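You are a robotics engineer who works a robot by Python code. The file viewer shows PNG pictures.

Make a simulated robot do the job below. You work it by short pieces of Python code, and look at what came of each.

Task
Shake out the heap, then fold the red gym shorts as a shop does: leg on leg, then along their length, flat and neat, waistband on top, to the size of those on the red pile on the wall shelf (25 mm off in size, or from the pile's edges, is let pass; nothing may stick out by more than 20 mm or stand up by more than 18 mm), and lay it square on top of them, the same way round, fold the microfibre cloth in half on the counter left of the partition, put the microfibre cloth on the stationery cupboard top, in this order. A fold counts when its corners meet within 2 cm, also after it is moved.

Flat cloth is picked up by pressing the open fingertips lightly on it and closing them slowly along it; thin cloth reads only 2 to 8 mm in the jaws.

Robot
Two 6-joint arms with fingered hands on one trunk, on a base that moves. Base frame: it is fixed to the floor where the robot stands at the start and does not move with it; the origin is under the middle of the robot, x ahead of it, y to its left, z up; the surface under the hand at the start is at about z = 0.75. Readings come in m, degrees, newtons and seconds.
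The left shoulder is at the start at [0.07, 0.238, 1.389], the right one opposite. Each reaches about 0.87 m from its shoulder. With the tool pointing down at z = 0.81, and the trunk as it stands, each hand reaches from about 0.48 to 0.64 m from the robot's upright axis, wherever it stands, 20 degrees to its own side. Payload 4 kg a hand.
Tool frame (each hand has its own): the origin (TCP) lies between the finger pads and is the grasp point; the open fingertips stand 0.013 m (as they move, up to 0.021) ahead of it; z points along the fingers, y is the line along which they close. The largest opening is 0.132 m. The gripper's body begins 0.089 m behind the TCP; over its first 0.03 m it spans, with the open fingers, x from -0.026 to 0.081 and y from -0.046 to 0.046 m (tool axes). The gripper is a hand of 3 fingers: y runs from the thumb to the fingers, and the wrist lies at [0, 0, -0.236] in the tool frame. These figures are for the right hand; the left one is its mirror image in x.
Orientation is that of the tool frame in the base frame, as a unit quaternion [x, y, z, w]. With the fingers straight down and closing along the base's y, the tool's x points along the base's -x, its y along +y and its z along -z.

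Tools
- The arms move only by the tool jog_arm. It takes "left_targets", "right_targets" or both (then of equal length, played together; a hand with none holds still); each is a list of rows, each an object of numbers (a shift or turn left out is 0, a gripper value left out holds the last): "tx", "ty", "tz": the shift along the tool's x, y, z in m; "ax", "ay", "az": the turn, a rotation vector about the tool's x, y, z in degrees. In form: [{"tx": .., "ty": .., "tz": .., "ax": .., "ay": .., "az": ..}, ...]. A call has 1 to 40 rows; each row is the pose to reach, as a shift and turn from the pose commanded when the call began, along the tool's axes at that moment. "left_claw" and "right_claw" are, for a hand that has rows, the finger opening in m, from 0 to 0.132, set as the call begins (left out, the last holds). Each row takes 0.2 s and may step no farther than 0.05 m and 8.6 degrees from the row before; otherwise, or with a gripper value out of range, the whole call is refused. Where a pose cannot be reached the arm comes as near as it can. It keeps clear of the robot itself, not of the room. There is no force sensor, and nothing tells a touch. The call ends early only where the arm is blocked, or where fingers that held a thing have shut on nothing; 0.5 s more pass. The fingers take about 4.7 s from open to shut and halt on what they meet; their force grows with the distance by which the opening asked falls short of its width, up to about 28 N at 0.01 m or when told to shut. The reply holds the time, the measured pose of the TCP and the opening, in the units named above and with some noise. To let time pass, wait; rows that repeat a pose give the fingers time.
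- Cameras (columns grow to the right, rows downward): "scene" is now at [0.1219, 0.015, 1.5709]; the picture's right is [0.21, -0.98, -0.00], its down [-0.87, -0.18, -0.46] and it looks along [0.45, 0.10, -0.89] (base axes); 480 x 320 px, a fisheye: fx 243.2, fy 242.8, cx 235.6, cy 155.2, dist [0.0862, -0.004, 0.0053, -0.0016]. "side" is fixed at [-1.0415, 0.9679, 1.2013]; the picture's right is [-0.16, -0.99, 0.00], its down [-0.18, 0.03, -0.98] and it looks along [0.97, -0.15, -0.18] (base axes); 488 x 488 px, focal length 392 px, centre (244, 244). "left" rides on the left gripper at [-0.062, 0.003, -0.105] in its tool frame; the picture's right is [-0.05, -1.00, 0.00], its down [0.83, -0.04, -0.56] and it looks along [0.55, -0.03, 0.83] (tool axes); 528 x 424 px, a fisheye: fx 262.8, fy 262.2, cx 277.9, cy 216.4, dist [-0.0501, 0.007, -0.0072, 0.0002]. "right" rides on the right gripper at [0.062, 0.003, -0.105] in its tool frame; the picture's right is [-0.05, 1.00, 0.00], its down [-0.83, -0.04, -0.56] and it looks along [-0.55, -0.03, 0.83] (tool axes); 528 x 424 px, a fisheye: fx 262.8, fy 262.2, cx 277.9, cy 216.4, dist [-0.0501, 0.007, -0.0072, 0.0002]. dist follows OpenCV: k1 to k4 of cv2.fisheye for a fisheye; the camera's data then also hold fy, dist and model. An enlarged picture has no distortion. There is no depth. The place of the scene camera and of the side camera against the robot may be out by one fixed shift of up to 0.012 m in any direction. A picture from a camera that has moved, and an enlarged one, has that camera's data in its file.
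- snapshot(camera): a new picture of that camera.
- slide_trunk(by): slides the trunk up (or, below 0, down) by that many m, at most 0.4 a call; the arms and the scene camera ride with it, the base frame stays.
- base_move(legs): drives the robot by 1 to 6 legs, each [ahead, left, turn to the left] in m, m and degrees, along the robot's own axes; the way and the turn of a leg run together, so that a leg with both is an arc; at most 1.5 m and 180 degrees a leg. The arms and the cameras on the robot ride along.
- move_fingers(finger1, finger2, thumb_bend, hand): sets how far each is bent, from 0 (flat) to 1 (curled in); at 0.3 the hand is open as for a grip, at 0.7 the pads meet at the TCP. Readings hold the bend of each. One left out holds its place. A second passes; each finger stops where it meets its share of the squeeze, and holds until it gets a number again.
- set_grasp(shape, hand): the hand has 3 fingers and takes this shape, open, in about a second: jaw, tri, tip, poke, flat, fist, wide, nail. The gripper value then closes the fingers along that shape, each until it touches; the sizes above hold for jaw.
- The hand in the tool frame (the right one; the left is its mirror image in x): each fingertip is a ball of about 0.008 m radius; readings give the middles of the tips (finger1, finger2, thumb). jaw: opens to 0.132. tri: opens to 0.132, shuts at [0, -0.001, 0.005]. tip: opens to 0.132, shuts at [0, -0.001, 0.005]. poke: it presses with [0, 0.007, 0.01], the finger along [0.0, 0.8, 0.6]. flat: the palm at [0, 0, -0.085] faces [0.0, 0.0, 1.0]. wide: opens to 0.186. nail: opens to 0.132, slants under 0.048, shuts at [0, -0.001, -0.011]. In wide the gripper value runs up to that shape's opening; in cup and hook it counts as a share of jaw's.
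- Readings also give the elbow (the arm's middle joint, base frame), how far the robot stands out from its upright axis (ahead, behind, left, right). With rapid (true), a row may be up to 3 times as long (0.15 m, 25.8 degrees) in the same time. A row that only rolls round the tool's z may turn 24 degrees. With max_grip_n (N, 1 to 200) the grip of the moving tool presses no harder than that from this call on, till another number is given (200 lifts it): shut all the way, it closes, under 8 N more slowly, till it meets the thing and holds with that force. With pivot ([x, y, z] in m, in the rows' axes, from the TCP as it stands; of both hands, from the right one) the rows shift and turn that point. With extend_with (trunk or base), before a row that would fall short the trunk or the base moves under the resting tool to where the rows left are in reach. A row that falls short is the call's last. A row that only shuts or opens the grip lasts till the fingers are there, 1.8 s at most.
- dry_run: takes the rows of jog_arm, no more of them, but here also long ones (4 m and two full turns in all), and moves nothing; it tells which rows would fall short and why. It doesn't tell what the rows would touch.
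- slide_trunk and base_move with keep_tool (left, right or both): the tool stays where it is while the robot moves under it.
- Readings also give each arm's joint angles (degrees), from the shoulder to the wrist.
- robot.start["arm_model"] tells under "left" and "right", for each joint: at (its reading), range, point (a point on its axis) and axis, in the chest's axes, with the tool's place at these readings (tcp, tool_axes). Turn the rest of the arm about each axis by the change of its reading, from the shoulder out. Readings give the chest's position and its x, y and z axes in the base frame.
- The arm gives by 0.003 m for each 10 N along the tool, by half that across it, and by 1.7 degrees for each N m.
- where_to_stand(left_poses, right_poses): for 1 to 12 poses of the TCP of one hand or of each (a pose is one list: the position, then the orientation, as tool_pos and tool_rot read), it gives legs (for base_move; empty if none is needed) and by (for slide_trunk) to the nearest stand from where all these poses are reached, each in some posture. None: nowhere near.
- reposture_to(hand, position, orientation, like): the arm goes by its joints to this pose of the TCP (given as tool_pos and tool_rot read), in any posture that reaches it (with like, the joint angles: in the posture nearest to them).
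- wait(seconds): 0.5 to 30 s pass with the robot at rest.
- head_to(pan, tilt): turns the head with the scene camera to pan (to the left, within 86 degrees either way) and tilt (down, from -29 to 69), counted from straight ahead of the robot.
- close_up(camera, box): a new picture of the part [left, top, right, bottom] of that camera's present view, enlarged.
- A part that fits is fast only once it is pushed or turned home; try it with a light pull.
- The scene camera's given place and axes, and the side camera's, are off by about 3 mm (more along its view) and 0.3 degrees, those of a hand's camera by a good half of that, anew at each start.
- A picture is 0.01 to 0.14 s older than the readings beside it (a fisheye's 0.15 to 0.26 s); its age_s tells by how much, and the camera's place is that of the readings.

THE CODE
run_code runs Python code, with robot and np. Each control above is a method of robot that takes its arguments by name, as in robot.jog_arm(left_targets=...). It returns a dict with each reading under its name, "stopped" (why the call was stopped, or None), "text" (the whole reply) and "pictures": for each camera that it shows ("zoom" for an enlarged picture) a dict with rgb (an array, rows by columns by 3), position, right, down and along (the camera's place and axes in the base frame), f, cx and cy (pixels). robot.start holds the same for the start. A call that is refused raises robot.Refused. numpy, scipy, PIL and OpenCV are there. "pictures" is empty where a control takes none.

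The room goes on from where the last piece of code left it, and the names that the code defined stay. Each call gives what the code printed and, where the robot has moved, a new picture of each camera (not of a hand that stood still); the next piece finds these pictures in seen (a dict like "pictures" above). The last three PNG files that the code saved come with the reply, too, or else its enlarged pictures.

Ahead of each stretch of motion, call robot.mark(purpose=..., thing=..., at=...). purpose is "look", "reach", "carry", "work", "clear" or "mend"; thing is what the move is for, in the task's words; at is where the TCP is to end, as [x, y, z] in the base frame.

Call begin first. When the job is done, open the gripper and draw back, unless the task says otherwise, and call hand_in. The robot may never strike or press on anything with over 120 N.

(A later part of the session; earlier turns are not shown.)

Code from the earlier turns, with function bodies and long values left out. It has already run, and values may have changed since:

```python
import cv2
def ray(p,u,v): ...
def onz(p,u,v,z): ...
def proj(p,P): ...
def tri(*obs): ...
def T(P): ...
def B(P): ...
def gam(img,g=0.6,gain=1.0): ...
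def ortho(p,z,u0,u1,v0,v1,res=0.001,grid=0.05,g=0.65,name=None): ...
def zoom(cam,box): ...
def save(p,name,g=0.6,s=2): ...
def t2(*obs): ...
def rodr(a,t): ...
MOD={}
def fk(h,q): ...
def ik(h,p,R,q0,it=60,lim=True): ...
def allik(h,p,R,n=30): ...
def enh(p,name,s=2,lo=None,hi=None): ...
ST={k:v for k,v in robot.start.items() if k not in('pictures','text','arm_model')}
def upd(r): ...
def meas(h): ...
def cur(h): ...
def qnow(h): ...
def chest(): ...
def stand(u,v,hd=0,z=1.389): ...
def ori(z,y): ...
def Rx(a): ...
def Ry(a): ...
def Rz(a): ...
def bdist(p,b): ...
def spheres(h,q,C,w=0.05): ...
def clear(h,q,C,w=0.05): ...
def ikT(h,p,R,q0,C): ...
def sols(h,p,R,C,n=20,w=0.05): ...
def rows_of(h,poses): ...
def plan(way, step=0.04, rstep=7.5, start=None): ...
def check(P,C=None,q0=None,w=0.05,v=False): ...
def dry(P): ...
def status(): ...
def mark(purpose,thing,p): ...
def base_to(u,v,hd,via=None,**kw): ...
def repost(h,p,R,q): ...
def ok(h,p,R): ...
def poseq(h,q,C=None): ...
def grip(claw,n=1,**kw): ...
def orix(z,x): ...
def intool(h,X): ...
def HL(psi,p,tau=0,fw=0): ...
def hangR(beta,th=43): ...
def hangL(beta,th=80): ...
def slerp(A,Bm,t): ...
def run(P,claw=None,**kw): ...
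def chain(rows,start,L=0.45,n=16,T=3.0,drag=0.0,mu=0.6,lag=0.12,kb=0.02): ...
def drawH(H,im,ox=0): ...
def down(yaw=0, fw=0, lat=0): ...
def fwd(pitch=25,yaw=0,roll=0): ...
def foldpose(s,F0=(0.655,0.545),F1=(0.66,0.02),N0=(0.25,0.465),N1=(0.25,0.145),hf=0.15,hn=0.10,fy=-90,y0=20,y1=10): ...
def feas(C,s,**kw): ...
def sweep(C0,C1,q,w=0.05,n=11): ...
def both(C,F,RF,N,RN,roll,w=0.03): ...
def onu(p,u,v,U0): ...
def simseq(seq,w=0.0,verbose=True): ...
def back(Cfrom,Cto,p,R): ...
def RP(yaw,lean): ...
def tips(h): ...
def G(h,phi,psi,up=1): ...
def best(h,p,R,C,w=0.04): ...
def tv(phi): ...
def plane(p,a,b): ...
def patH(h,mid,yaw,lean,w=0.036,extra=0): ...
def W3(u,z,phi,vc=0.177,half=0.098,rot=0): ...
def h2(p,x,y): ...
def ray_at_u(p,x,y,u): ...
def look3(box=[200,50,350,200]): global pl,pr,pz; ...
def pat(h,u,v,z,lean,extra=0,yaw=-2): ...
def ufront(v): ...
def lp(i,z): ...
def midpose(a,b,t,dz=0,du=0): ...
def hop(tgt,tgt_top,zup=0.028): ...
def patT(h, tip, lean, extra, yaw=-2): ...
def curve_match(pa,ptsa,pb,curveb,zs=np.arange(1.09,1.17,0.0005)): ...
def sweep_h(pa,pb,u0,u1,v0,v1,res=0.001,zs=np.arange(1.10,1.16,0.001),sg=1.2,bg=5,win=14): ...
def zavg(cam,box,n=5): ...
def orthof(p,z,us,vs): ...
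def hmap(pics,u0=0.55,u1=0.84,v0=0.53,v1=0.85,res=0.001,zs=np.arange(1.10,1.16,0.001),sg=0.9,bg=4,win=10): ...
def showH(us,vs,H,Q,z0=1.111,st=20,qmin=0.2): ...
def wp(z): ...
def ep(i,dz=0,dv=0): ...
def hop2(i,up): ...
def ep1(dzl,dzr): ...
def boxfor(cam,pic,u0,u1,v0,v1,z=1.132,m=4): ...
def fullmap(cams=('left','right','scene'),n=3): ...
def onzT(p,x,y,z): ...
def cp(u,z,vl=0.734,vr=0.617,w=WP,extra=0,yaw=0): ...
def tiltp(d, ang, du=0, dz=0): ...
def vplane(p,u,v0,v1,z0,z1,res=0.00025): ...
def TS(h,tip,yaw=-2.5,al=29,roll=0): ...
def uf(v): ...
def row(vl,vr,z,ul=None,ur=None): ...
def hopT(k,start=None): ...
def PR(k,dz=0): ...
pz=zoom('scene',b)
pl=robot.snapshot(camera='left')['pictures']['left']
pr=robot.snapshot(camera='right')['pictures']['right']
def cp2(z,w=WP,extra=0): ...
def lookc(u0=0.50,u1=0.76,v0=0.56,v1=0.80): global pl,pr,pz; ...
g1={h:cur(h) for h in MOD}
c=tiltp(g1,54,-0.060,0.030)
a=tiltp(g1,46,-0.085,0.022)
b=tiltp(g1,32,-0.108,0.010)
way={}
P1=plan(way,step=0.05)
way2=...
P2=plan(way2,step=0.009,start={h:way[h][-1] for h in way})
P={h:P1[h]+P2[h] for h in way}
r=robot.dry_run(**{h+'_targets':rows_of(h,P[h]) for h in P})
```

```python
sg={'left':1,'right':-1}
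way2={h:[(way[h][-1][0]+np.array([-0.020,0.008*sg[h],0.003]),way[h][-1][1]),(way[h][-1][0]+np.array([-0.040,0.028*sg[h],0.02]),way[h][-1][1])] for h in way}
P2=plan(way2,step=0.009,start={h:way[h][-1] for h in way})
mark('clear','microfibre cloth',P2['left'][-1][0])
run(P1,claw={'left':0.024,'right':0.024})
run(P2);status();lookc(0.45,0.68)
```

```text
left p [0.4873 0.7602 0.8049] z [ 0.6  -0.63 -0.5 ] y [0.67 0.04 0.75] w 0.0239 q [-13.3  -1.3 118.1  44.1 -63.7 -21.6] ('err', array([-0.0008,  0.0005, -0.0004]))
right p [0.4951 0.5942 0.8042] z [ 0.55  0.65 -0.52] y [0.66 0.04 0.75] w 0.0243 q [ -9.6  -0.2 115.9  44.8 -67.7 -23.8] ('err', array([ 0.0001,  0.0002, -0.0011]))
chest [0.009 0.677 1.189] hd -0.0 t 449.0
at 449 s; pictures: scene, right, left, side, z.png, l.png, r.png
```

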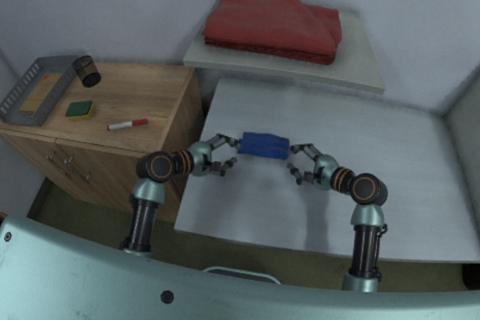

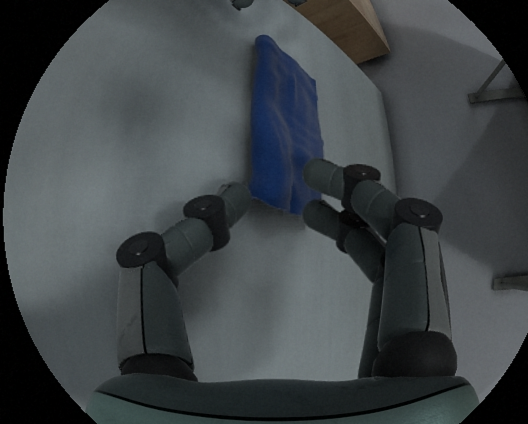

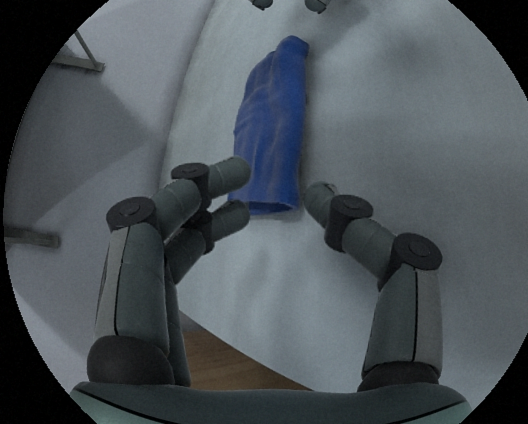

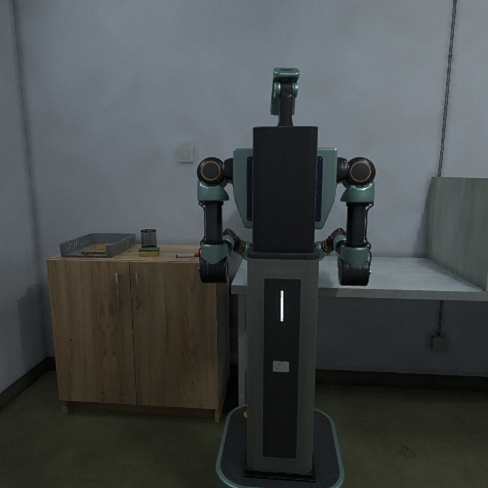

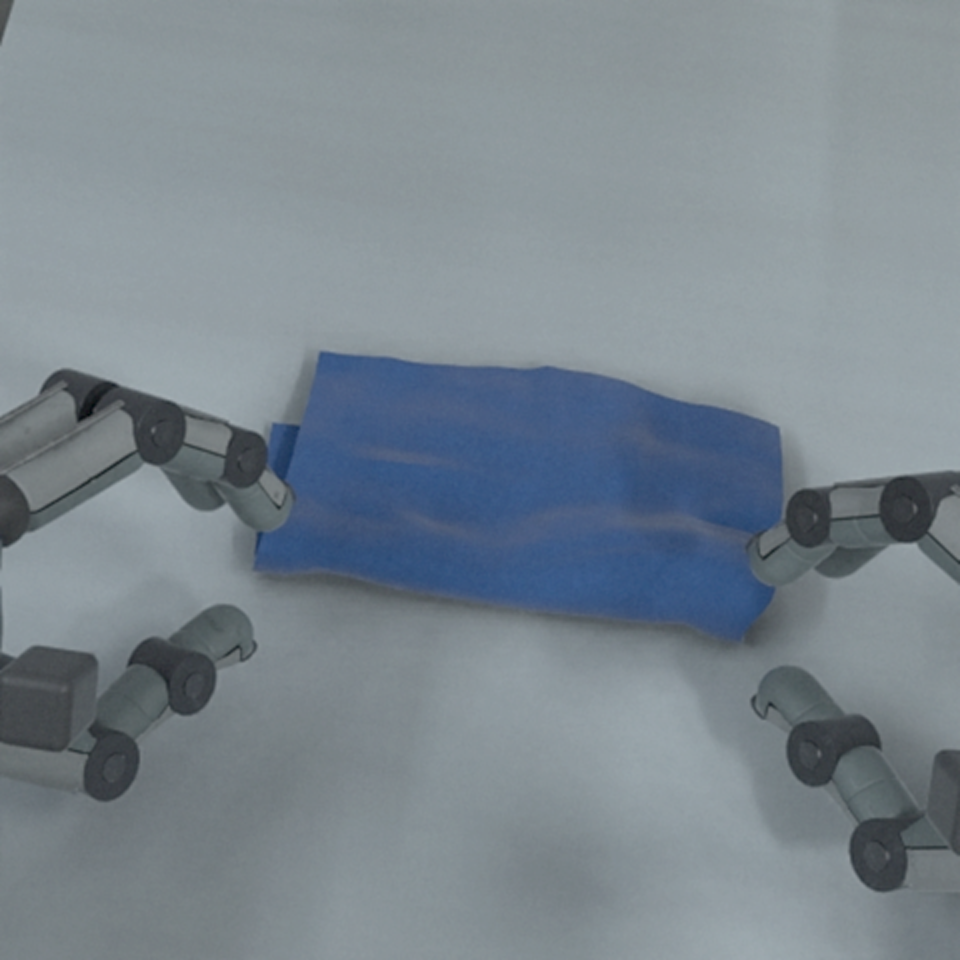

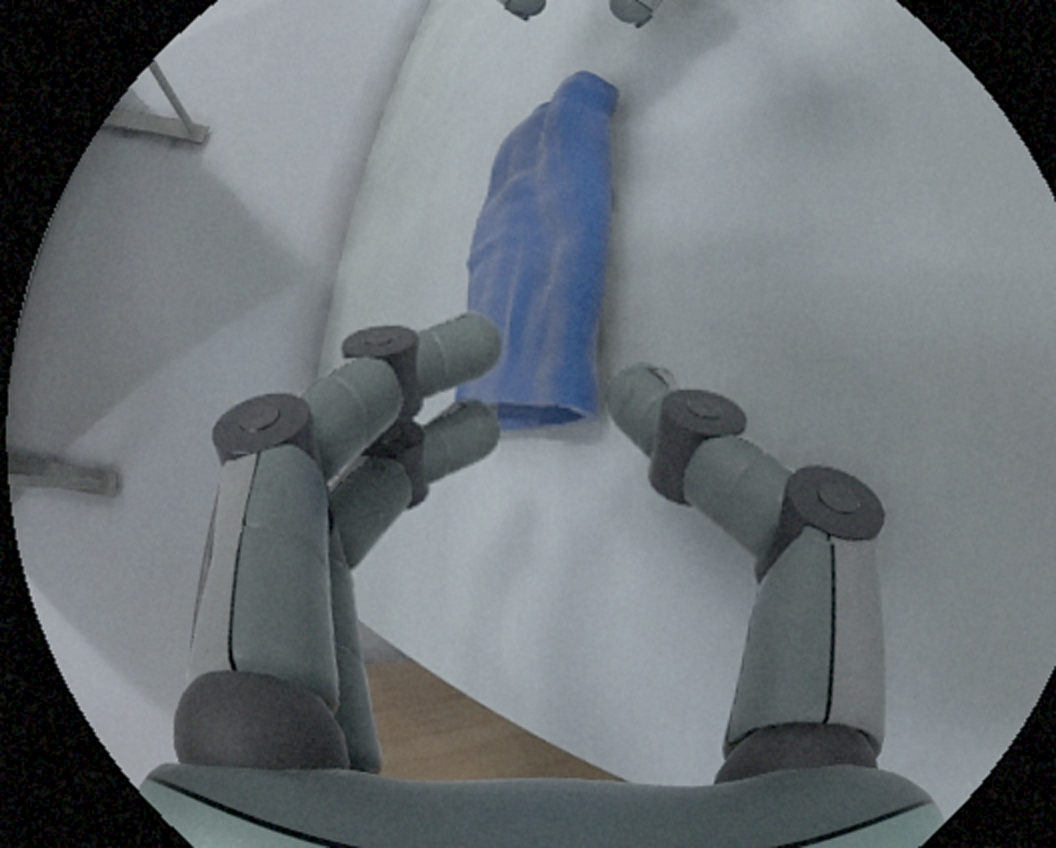

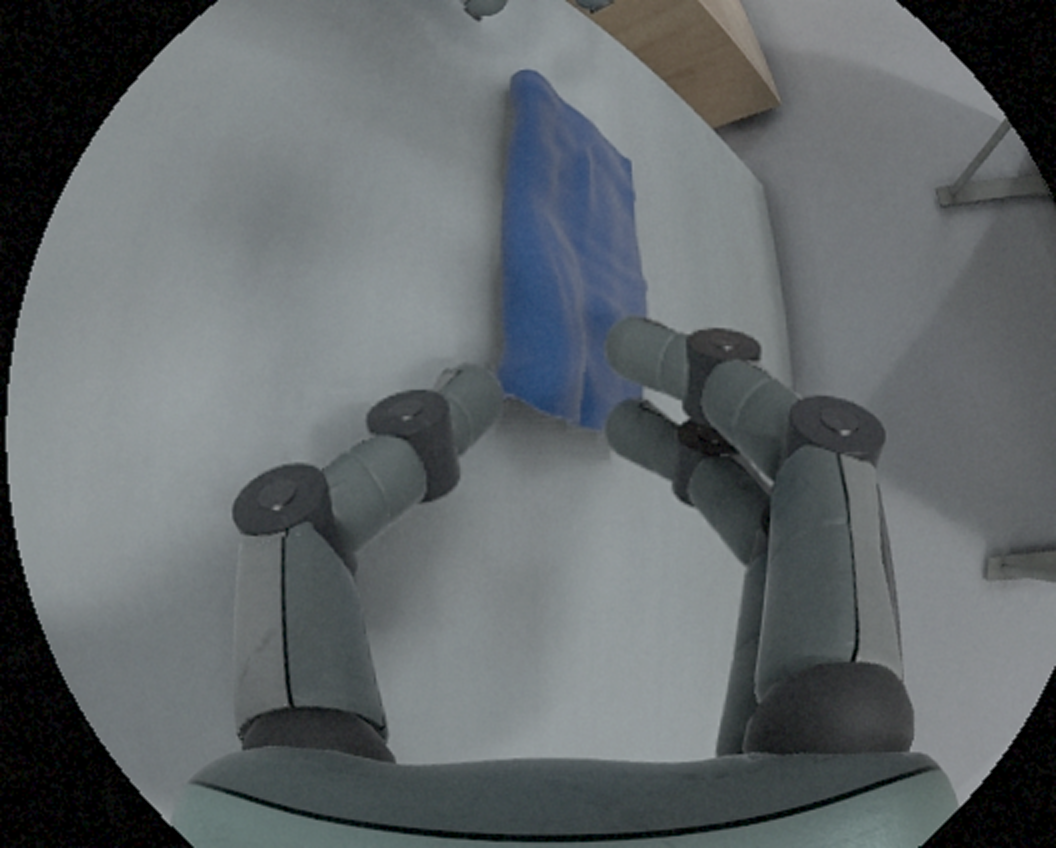

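```python
print('topL',t2(h2(pz,320,353),h2(pr,630,160)),'topR',onzT(pz,779,427,0.76))
print('botL',onzT(pz,273,424,0.756),'foldL',t2(h2(pz,255,570),h2(pl,597,415)),'foldR',t2(h2(pz,742,641),h2(pl,617,92),h2(pr,503,395)))
zl=zoom('left',[200,20,340,230]);zr=zoom('right',[220,20,350,230]);save(zl,'l.png');save(zr,'r.png')
im=ortho(pz,0.76,0.47,0.63,0.57,0.79,res=0.00025,grid=0.01,name='o.png')
```

```text
topL (array([0.5998, 0.745 , 0.7613]), [0.0016, 0.0016]) topR [0.598 0.598 0.76 ]
botL [0.575 0.755 0.756] foldL (array([0.5245, 0.7524, 0.7502]), [0.0003, 0.0003]) foldR (array([0.5201, 0.6055, 0.7558]), [0.0014, 0.0012, 0.0011])
at 449 s; pictures: l.png, r.png, o.png
```

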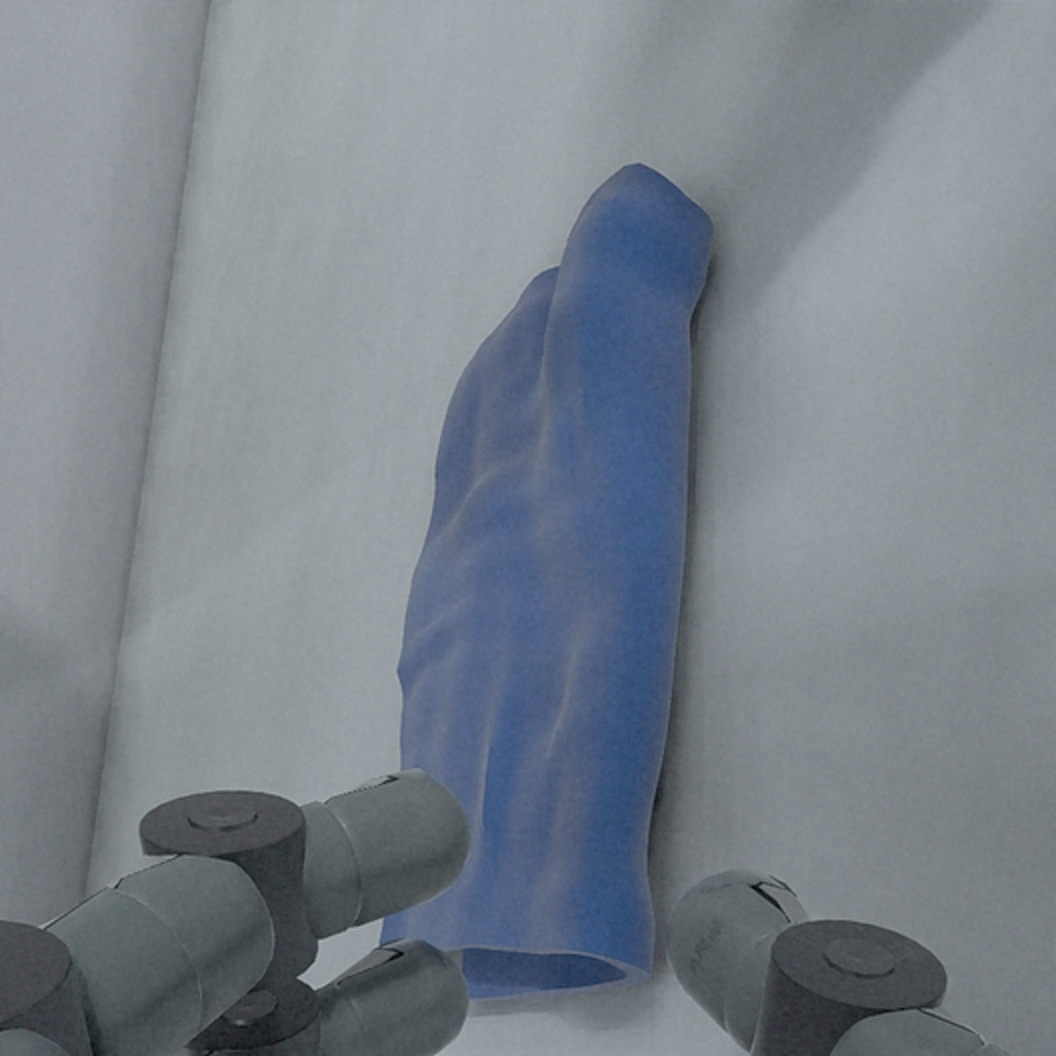

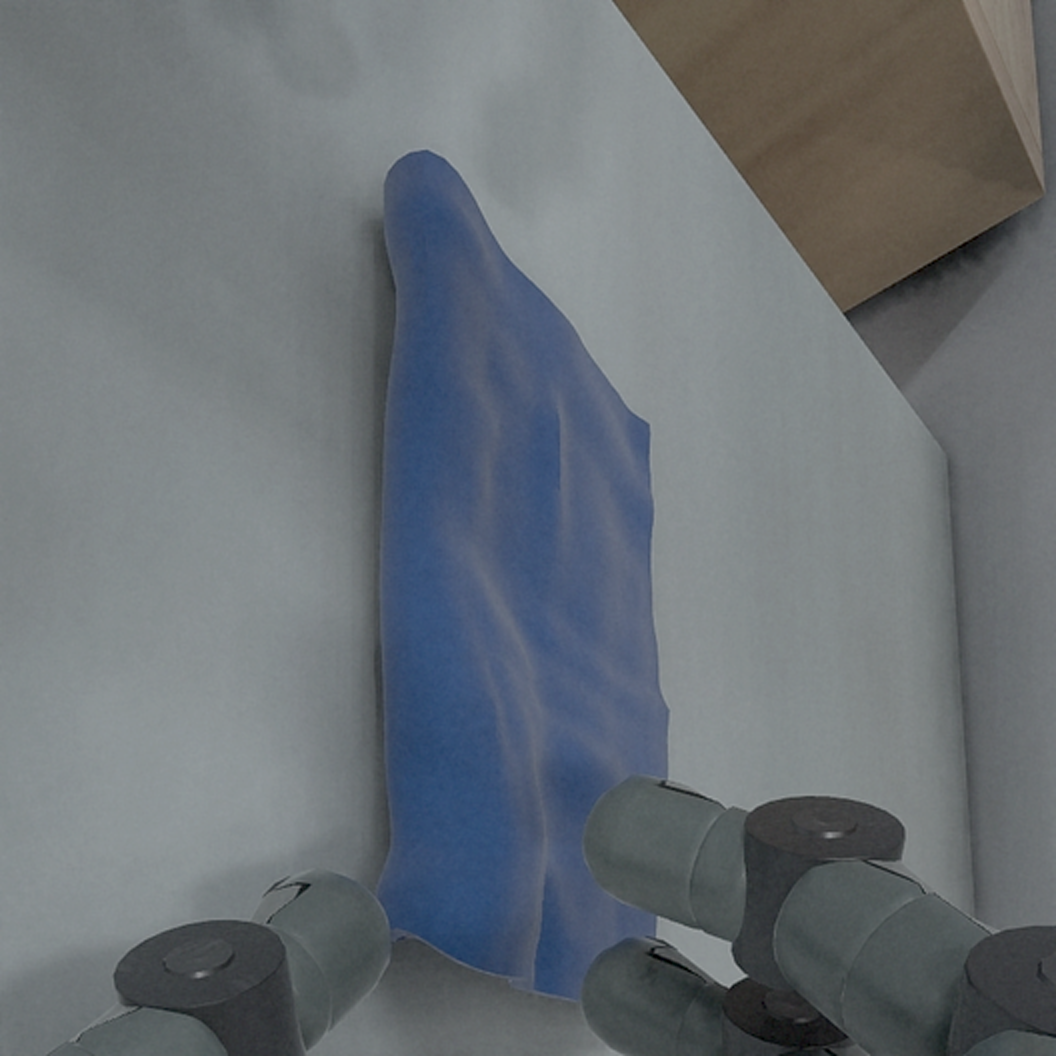

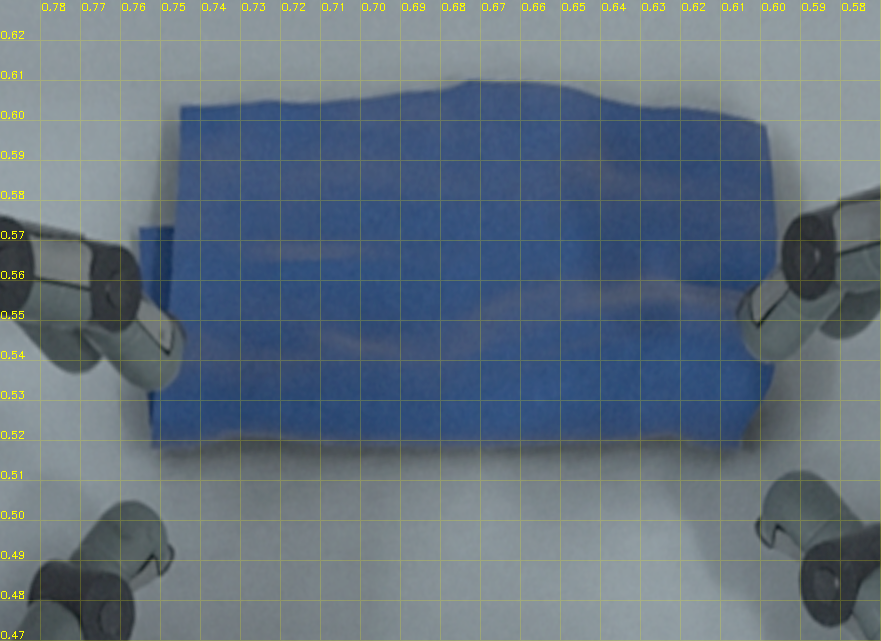

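```python
zr2=zavg('right',[240,175,325,235],4);zl2=zavg('left',[220,175,310,235],4)
for p,n in ((zr2,'r.png'),(zl2,'l.png')):
    save(p|{'rgb':p['rgb'].astype(np.uint8)},n,g=0.55)
print(onzT(zr,512,982,0.755),onzT(zr,528,990,0.757),onzT(zr,400,932,0.756))
sc=robot.snapshot(camera='scene')['pictures']['scene']
z2=zavg('scene',boxfor('scene',sc,0.50,0.62,0.575,0.65,z=0.76),4);save(z2|{'rgb':z2['rgb'].astype(np.uint8)},'z.png',g=0.55)
```

```text
[0.554 0.601 0.755] [0.557 0.6   0.757] [0.523 0.607 0.756]
at 449 s; pictures: r.png, l.png, z.png
```

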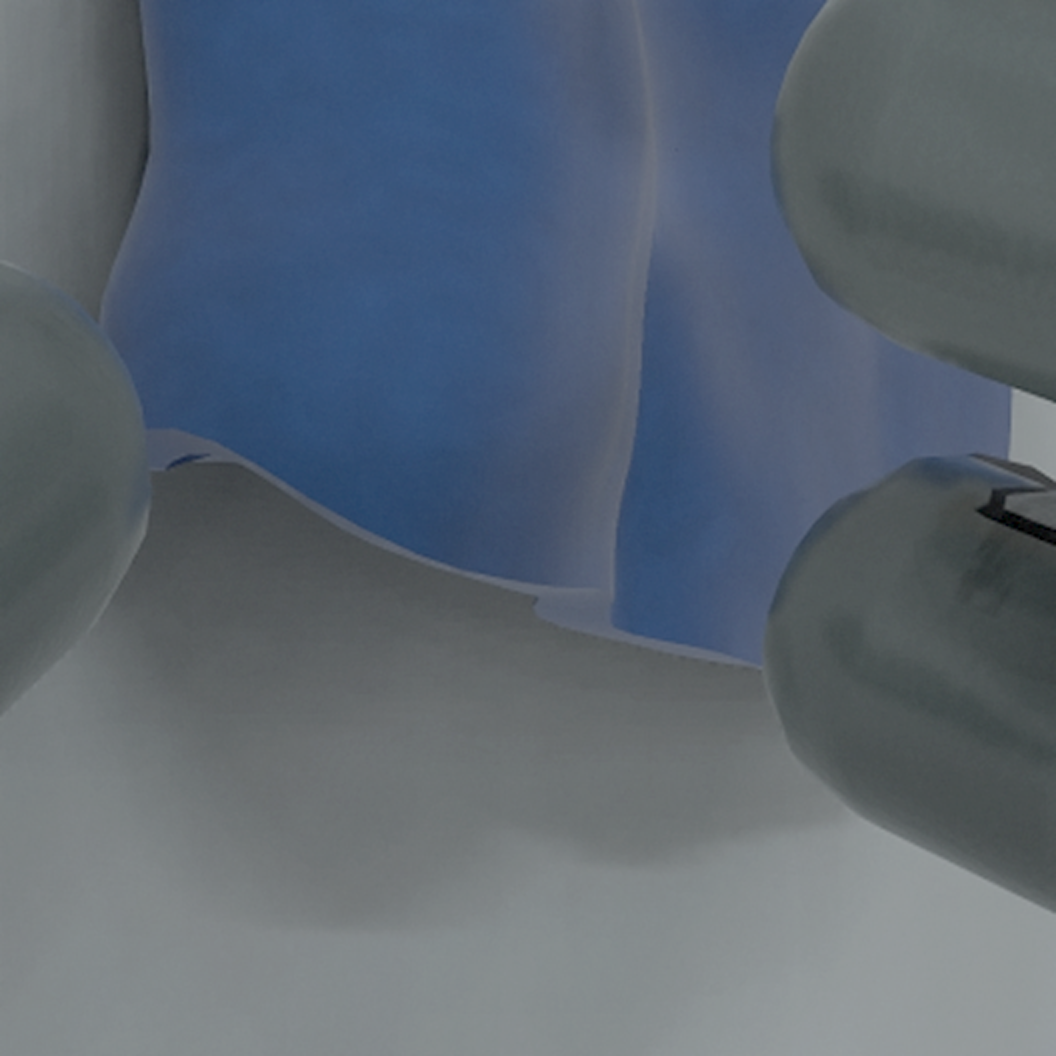

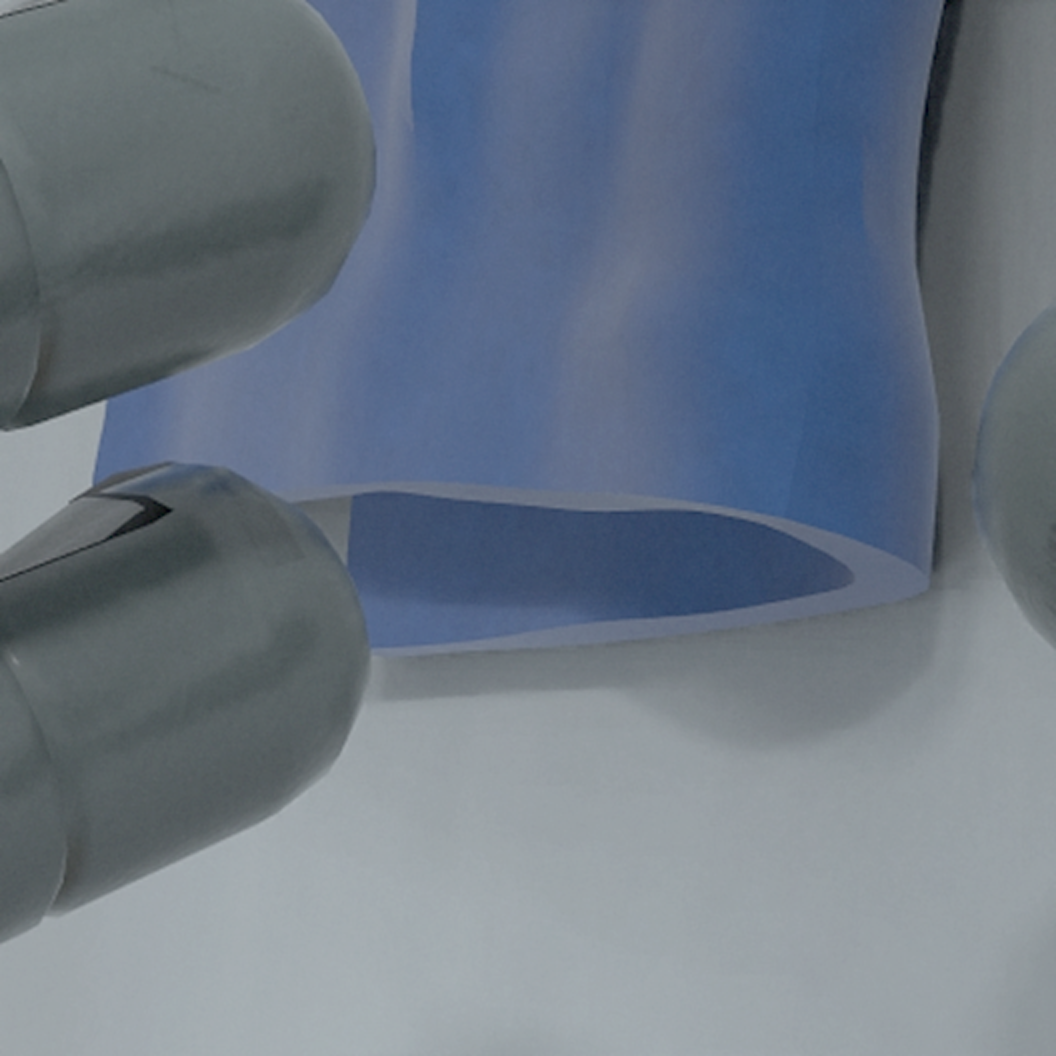

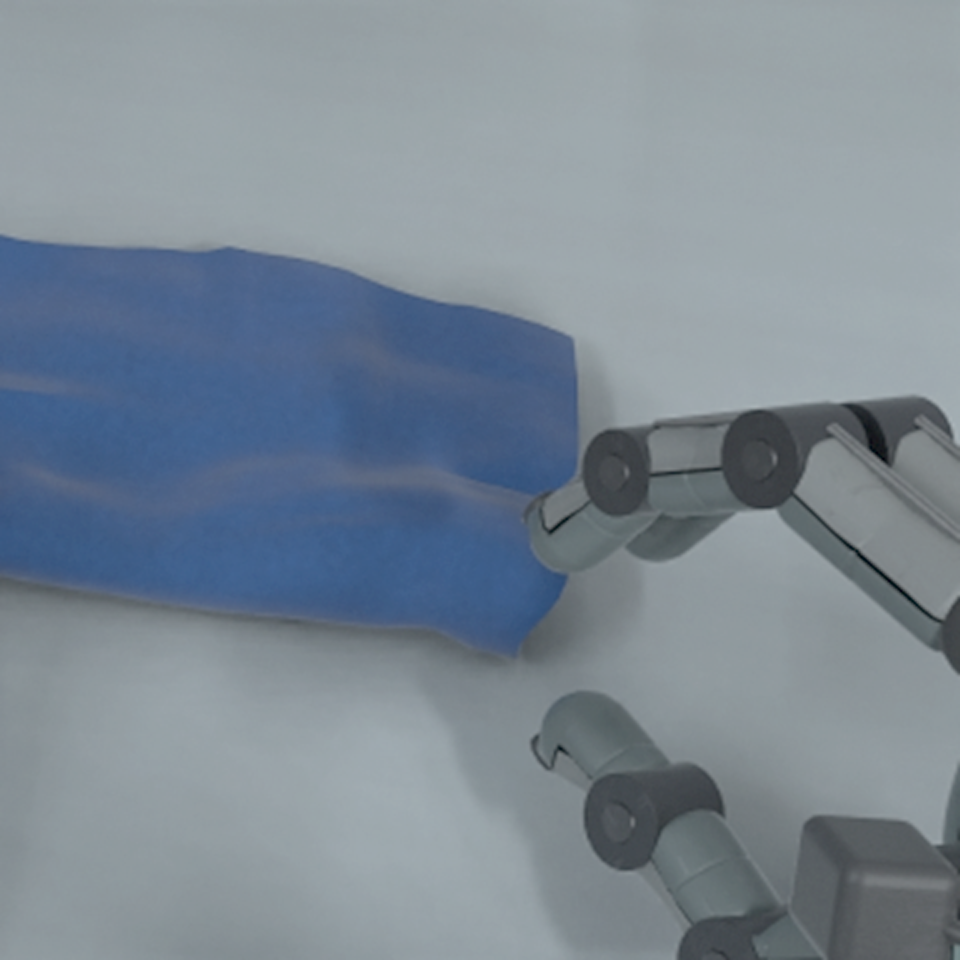

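```python
def ray_at_v(p,x,y,v):
    o,d=ray(p,x/2,y/2);O=T(o);D=T(o+d)-O
    return np.round(O+D*(v-O[1])/D[1],4)
print('left end',[ray_at_v(zr,x,y,0.749)[[0,2]].tolist() for x,y in [(385,215),(386,180),(400,157),(425,150),(455,175),(505,258),(570,318),(625,405),(650,425)]])
print('right end',[ray_at_v(zl,x,y,0.602)[[0,2]].tolist() for x,y in [(712,250),(710,215),(675,183),(638,163),(600,183),(567,240),(558,267),(530,282),(490,335),(462,375)]])
A=zavg('right',[220,20,350,230],3);A2=zavg('left',[200,20,340,230],3)
_o=orthof
def orthof(p,z,us,vs):
    UU,VV=np.meshgrid(us,vs,indexing='ij');X=B(np.stack([UU,VV,np.full_like(UU,z)],-1));m=proj(p,X).astype(np.float32)
    im=cv2.remap(np.ascontiguousarray(p['rgb'].astype(np.float32)),m[...,0],m[...,1],cv2.INTER_LINEAR)
    return np.log(im.sum(-1)+10),((im[...,2]>1.35*im[...,1])&(im[...,2]>15)).astype(np.float32)
us,vs,H,Q=hmap([A,A2,pz],0.51,0.61,0.595,0.755,res=0.0005,zs=np.arange(0.752,0.785,0.0005),sg=1.5,bg=8,win=10)
showH(us,vs,H,Q,z0=0.75,st=20,qmin=0.25)
```

```text
left end [[0.519, 0.7541], [0.5145, 0.7597], [0.5134, 0.765], [0.5156, 0.7693], [0.5228, 0.7698], [0.5423, 0.7645], [0.5634, 0.7646], [0.5934, 0.7578], [0.6036, 0.7582]]
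right end [[0.5243, 0.7482], [0.5196, 0.7547], [0.5204, 0.7645], [0.5229, 0.7722], [0.5312, 0.7741], [0.5452, 0.7697], [0.5514, 0.7665], [0.5589, 0.7679], [0.5774, 0.7643], [0.5928, 0.7608]]
       750  740  730  720  710  700  690  680  670  660  650  640  630  620  610  600
0.605    .    9    .    .    .    .   10    9    .    .   10    2    8    .    7    .
0.595    .   10   10    .    2    .    .    .    .    .    .    .    9    .    8    .
0.585    .    .    .    .    .    .   11    .    .    .   11   12   10    7    9    .
0.575    5   13    .    .    .    .    .    .    .   11   22   27   25    .    .    .
0.565    2    2    .   10    .   13    .   17   16   17    .    .    .    3    2    2
0.555    3    .    .   15   15   15    9   15   15   17   16   19   16    .    4    2
0.545    5    .    .   35   17   21    9    9   30   17   18    .    .   29    .    .
0.535    7   18    2   14    .   28   28   15    .    .    4    .   23    .    .    .
0.525    6    5    7   10   13   15   33    .    .    .    4    9   14    .    3   25
0.515    .    .   22   11   28   29    .    .    .   27   11   10    .    .   13   19
at 449 s; pictures: 842_zoom.png, 843_zoom.png, 844_zoom.png
```

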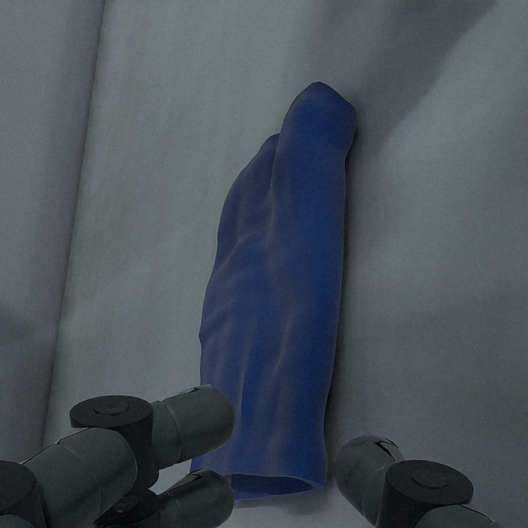

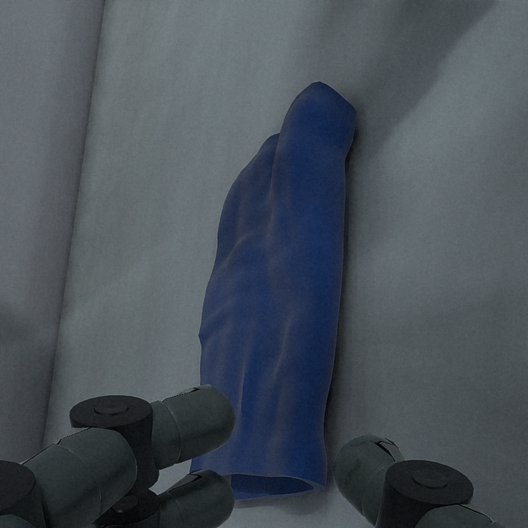

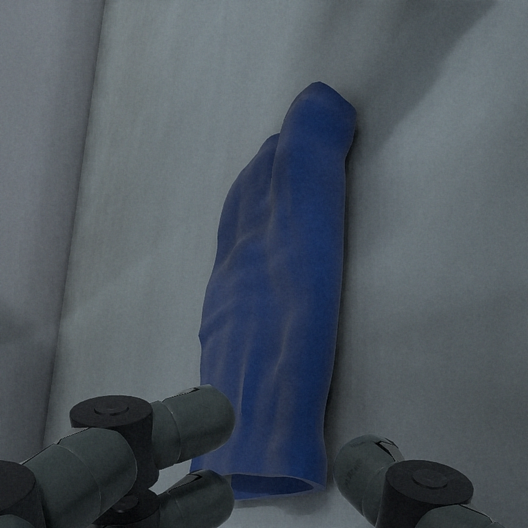

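```python
WR=0.024
def TT(h,tip,lean=45,extra=8,yaw=0,w=None):
    w=WR if w is None else w
    p,R=patH(h,(0,0,0),yaw,lean,w=w,extra=extra);return np.array(tip,float)-R@np.array([0,-0.009-w/2,0.004]),R
def rl(dul,dur,z): return {'left':TT('left',(0.541+dul,0.726,z)),'right':TT('right',(0.553+dur,0.628,z))}
t=rl(0,0,0.792);l=rl(0,0,0.7695);d=rl(-0.013,-0.015,0.7695)
m={h:midpose(cur(h),t[h],0.45,dz=0.008) for h in t}
P=plan({h:[m[h],t[h],l[h],d[h]] for h in t},step=[0.02,0.02,0.008,0.004],rstep=5);check(P,w=WR)
r=robot.dry_run(**{h+'_targets':rows_of(h,P[h]) for h in P});print(r['text'][:100])
for h in P: print(h,[np.round((p+R@[0,-0.009-WR/2,0.004])[[0,2]],3).tolist() for p,R in P[h]])
```

```text
left rows 14 ikerr 0.0001 maxdq 5 clear (0.052, 'shelf', 'wrist', 6) qend [ 13.  -3.  92.  42. -87.  -3.]
right rows 14 ikerr 0.0001 maxdq 5 clear (0.046, 'shelf', 'wrist', 6) qend [ 15.  -3.  89.  42. -86.  -4.]
arm-arm 0.083
every row is in reach
left fingertips at the last pose, as now bent (base frame): [[0.725, 0.554, 0.
left [[0.486, 0.791], [0.496, 0.794], [0.505, 0.797], [0.514, 0.796], [0.523, 0.794], [0.532, 0.793], [0.541, 0.792], [0.541, 0.784], [0.541, 0.777], [0.541, 0.77], [0.538, 0.77], [0.534, 0.77], [0.531, 0.77], [0.528, 0.77]]
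right [[0.493, 0.791], [0.504, 0.794], [0.514, 0.797], [0.524, 0.796], [0.533, 0.794], [0.543, 0.793], [0.553, 0.792], [0.553, 0.784], [0.553, 0.777], [0.553, 0.77], [0.549, 0.77], [0.546, 0.77], [0.542, 0.77], [0.538, 0.77]]
at 449 s; pictures: scene, side
```

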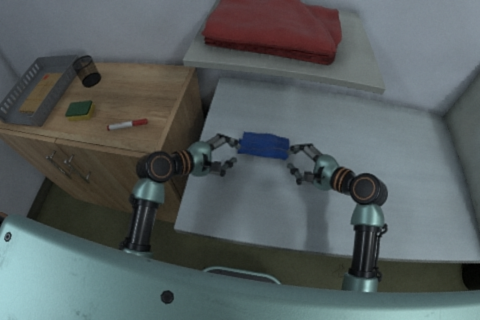

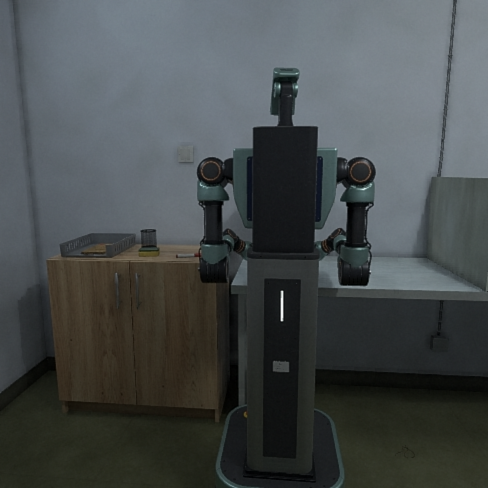

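```python
mark('mend','microfibre cloth',P['left'][-1][0])
run(P);status()
for h in P: print(h,np.round(tips(h),4))
lookc(0.45,0.68)
im=ortho(pz,0.758,0.47,0.63,0.57,0.79,res=0.00025,grid=0.01,name='o.png')
```

```text
left p [0.5457 0.7292 0.7785] z [ 0.24 -0.71 -0.67] y [0.94 0.   0.33] w 0.0239 q [ 12.5  -3.1  92.8  41.9 -87.   -3.1] ('err', array([-0.0011,  0.0004, -0.0007]))
right p [0.5569 0.6257 0.7785] z [ 0.24  0.71 -0.67] y [ 0.94 -0.    0.33] w 0.0243 q [ 14.4  -3.2  90.1  41.9 -86.3  -3.7] ('err', array([ 0.0001,  0.0005, -0.0007]))
chest [0.01  0.677 1.189] hd -0.0 t 452.2
left [[0.5623 0.7174 0.79  ]
 [0.5685 0.7344 0.774 ]
 [0.527  0.7255 0.7684]]
right [[0.5744 0.6382 0.7894]
 [0.5797 0.6212 0.7741]
 [0.5378 0.628  0.7689]]
at 452 s; pictures: scene, right, left, side, l.png, r.png, o.png
```

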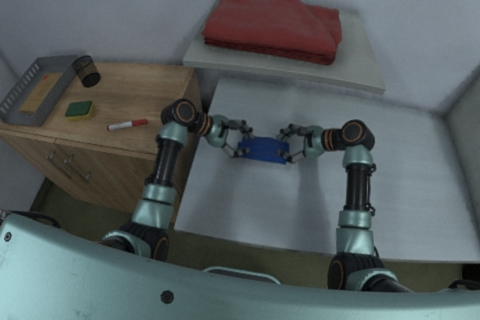

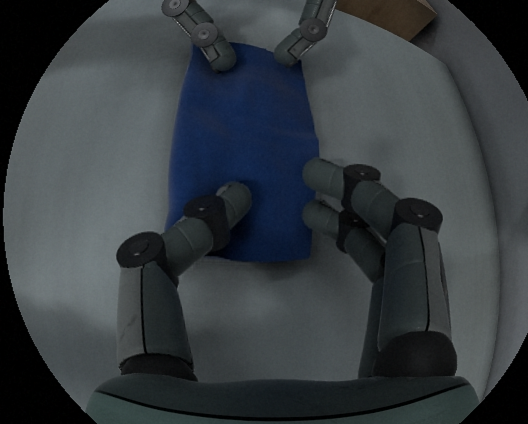

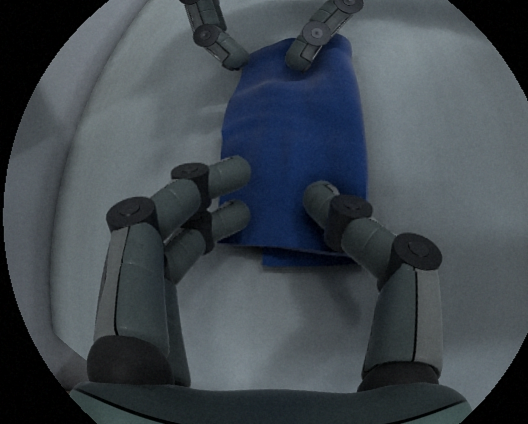

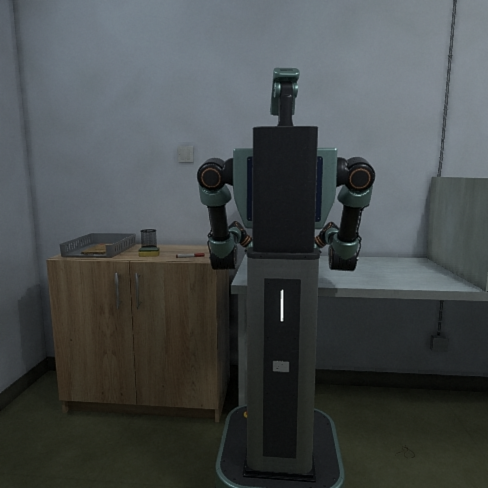

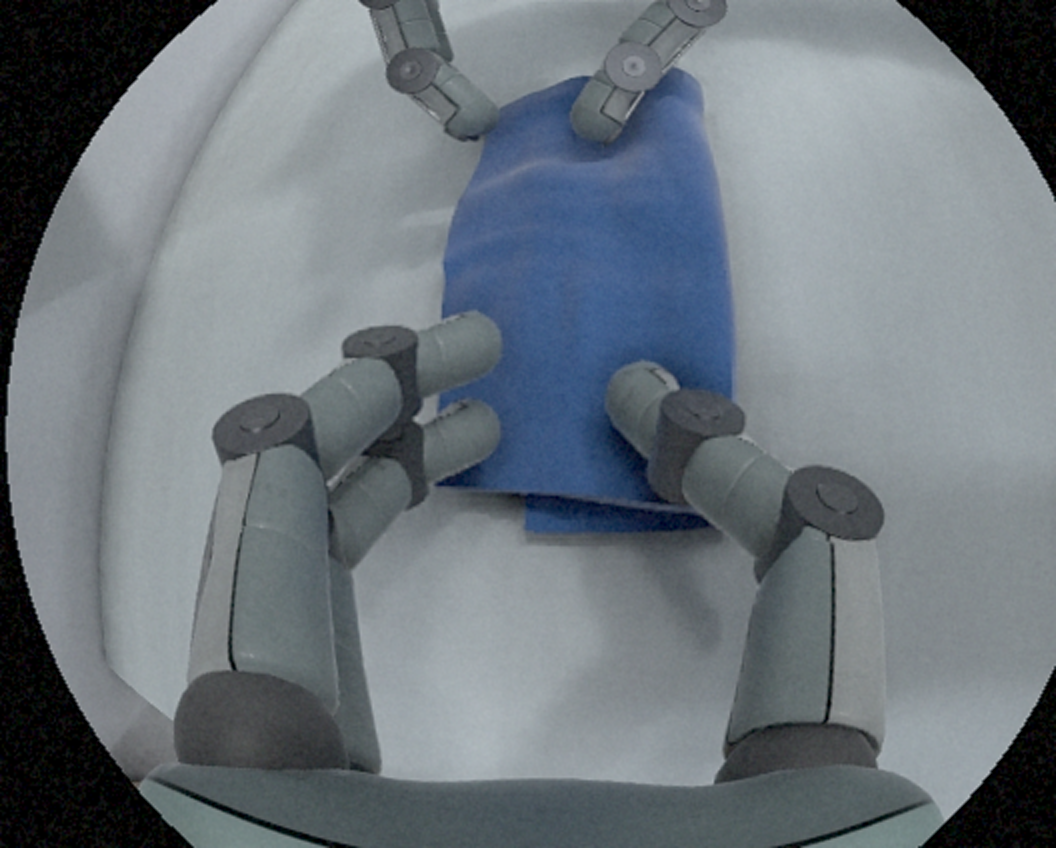

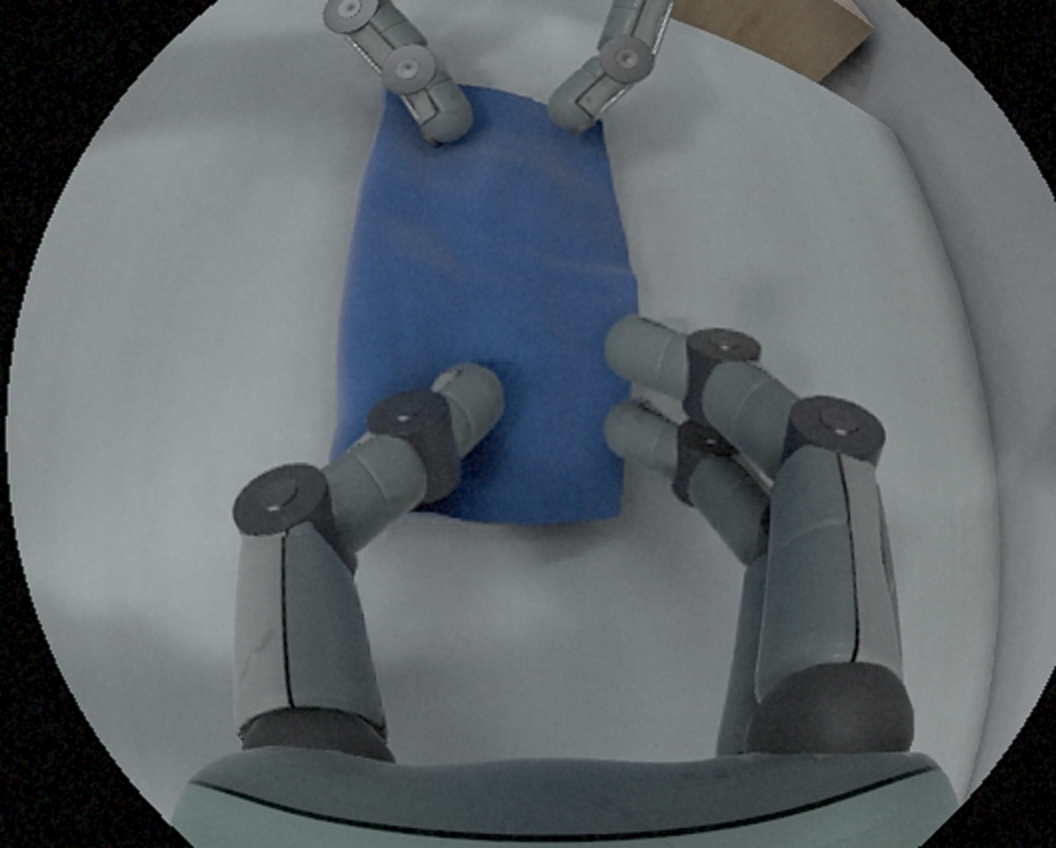

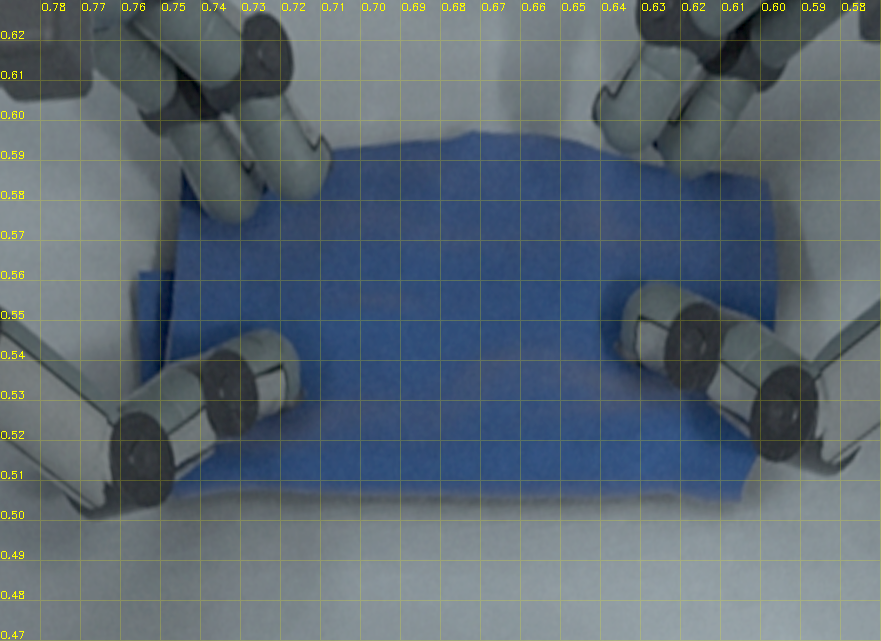

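```python
print('botL',onzT(pl,527,532,0.756),'topL',onzT(pl,437,486,0.758),'topR',onzT(pr,620,515,0.758),'edge',onzT(pr,624,460,0.758),onzT(pl,440,420,0.758))
def FT(h,tip,lean=45,tl=-18,w=0.05,yaw=0):
    s=1 if h=='left' else -1
    R=Rz(yaw)@Ry(-tl)@Rx(-s*lean)@down(0)
    return np.array(tip,float)-R@np.array([0.012*s,0.008+w/2,0.005]),R
WF=0.05
def fp(du,dv,z): return {'left':FT('left',(0.602+du,0.725+dv,z),w=WF,lean=48),'right':FT('right',(0.600+du,0.618+dv,z),w=WF,lean=48)}
up={h:(cur(h)[0]+np.array([0,0,0.016]),cur(h)[1]) for h in MOD}
t=fp(0.004,0,0.778);l=fp(0.002,0,0.7605);d=fp(-0.018,0.005,0.7605)
P=plan({h:[up[h],t[h],l[h],d[h]] for h in t},step=[0.008,0.015,0.008,0.004],rstep=5);check(P,w=WF)
r=robot.dry_run(**{h+'_targets':rows_of(h,P[h]) for h in P});print(r['text'][:200])
for h in P: print(h,[np.round((p+R@[0,-0.009-WF/2,0.004])[[0,2]],3).tolist() for p,R in P[h]])
```

```text
botL [0.56  0.759 0.756] topL [0.588 0.747 0.758] topR [0.581 0.6   0.758] edge [0.583 0.616 0.758] [0.589 0.727 0.758]
left rows 19 ikerr 0.0001 maxdq 8 clear (0.049, 'shelf', 'wrist', 4) qend [  36.   -1.   57.   49. -103.   16.]
right rows 19 ikerr 0.0001 maxdq 7 clear (0.045, 'shelf', 'wrist', 4) qend [  36.   -1.   57.   49. -103.   16.]
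arm-arm 0.076
every row is in reach
left fingertips at the last pose, as now bent (base frame): [[0.737, 0.548, 0.78], [0.735, 0.565, 0.763], [0.698, 0.566, 0.785]]
right fingertips at the last pose, as now bent (b
left [[0.516, 0.773], [0.516, 0.781], [0.519, 0.784], [0.522, 0.788], [0.525, 0.791], [0.529, 0.794], [0.532, 0.798], [0.536, 0.801], [0.541, 0.804], [0.545, 0.808], [0.545, 0.802], [0.544, 0.796], [0.543, 0.79], [0.54, 0.79], [0.537, 0.79], [0.533, 0.79], [0.53, 0.79], [0.527, 0.79], [0.523, 0.79]]
right [[0.526, 0.773], [0.526, 0.781], [0.527, 0.784], [0.529, 0.788], [0.531, 0.791], [0.533, 0.794], [0.535, 0.798], [0.537, 0.801], [0.54, 0.804], [0.543, 0.808], [0.543, 0.802], [0.542, 0.796], [0.541, 0.79], [0.538, 0.79], [0.535, 0.79], [0.531, 0.79], [0.528, 0.79], [0.525, 0.79], [0.521, 0.79]]
at 452 s; pictures: scene, side
```

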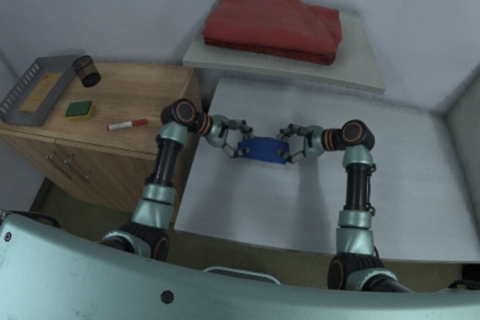

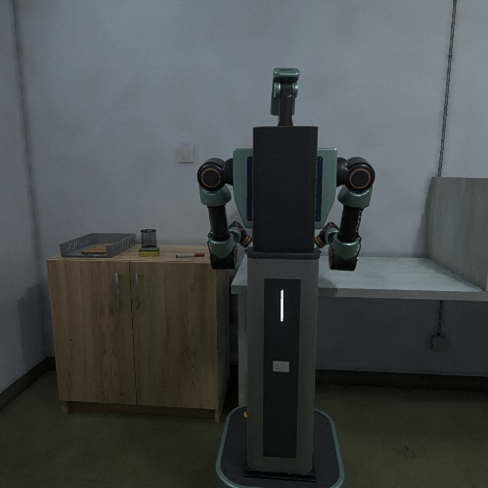

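```python
def fp(du,dv,z): return {'left':FT('left',(0.602+du,0.725+dv,z),w=WF,lean=48),'right':FT('right',(0.597+du,0.618+dv,z),w=WF,lean=48)}
t=fp(0.004,0,0.778);l=fp(0.002,0,0.7605);d=fp(-0.018,0.005,0.7605)
P=plan({h:[up[h],t[h],l[h],d[h]] for h in t},step=[0.008,0.015,0.008,0.004],rstep=5)
mark('mend','microfibre cloth',P['left'][-1][0])
run(P,claw={'left':WF,'right':WF});status()
for h in P: print(h,np.round(tips(h),4))
lookc(0.45,0.68)
im=ortho(pz,0.758,0.47,0.63,0.57,0.79,res=0.00025,grid=0.01,name='o.png')
```

```text
left p [0.5562 0.7265 0.7814] z [-0.21 -0.74 -0.64] y [ 0.95  0.   -0.31] w 0.0502 q [  35.    -1.3   58.4   49.1 -103.5   16.8] ('err', array([-0.0002,  0.0008, -0.001 ]))
right p [0.5518 0.6277 0.781 ] z [-0.2   0.75 -0.63] y [ 0.95 -0.   -0.31] w 0.0502 q [  34.    -1.4   60.    49.4 -103.8   17. ] ('err', array([ 0.0004,  0.0003, -0.0014]))
chest [0.011 0.677 1.189] hd -0.0 t 456.4
left [[0.589  0.7142 0.7764]
 [0.584  0.7306 0.7589]
 [0.523  0.7239 0.7894]]
right [[0.5841 0.6392 0.7759]
 [0.5802 0.6231 0.7596]
 [0.5178 0.6306 0.7893]]
at 456 s; pictures: scene, right, left, side, l.png, r.png, o.png
```

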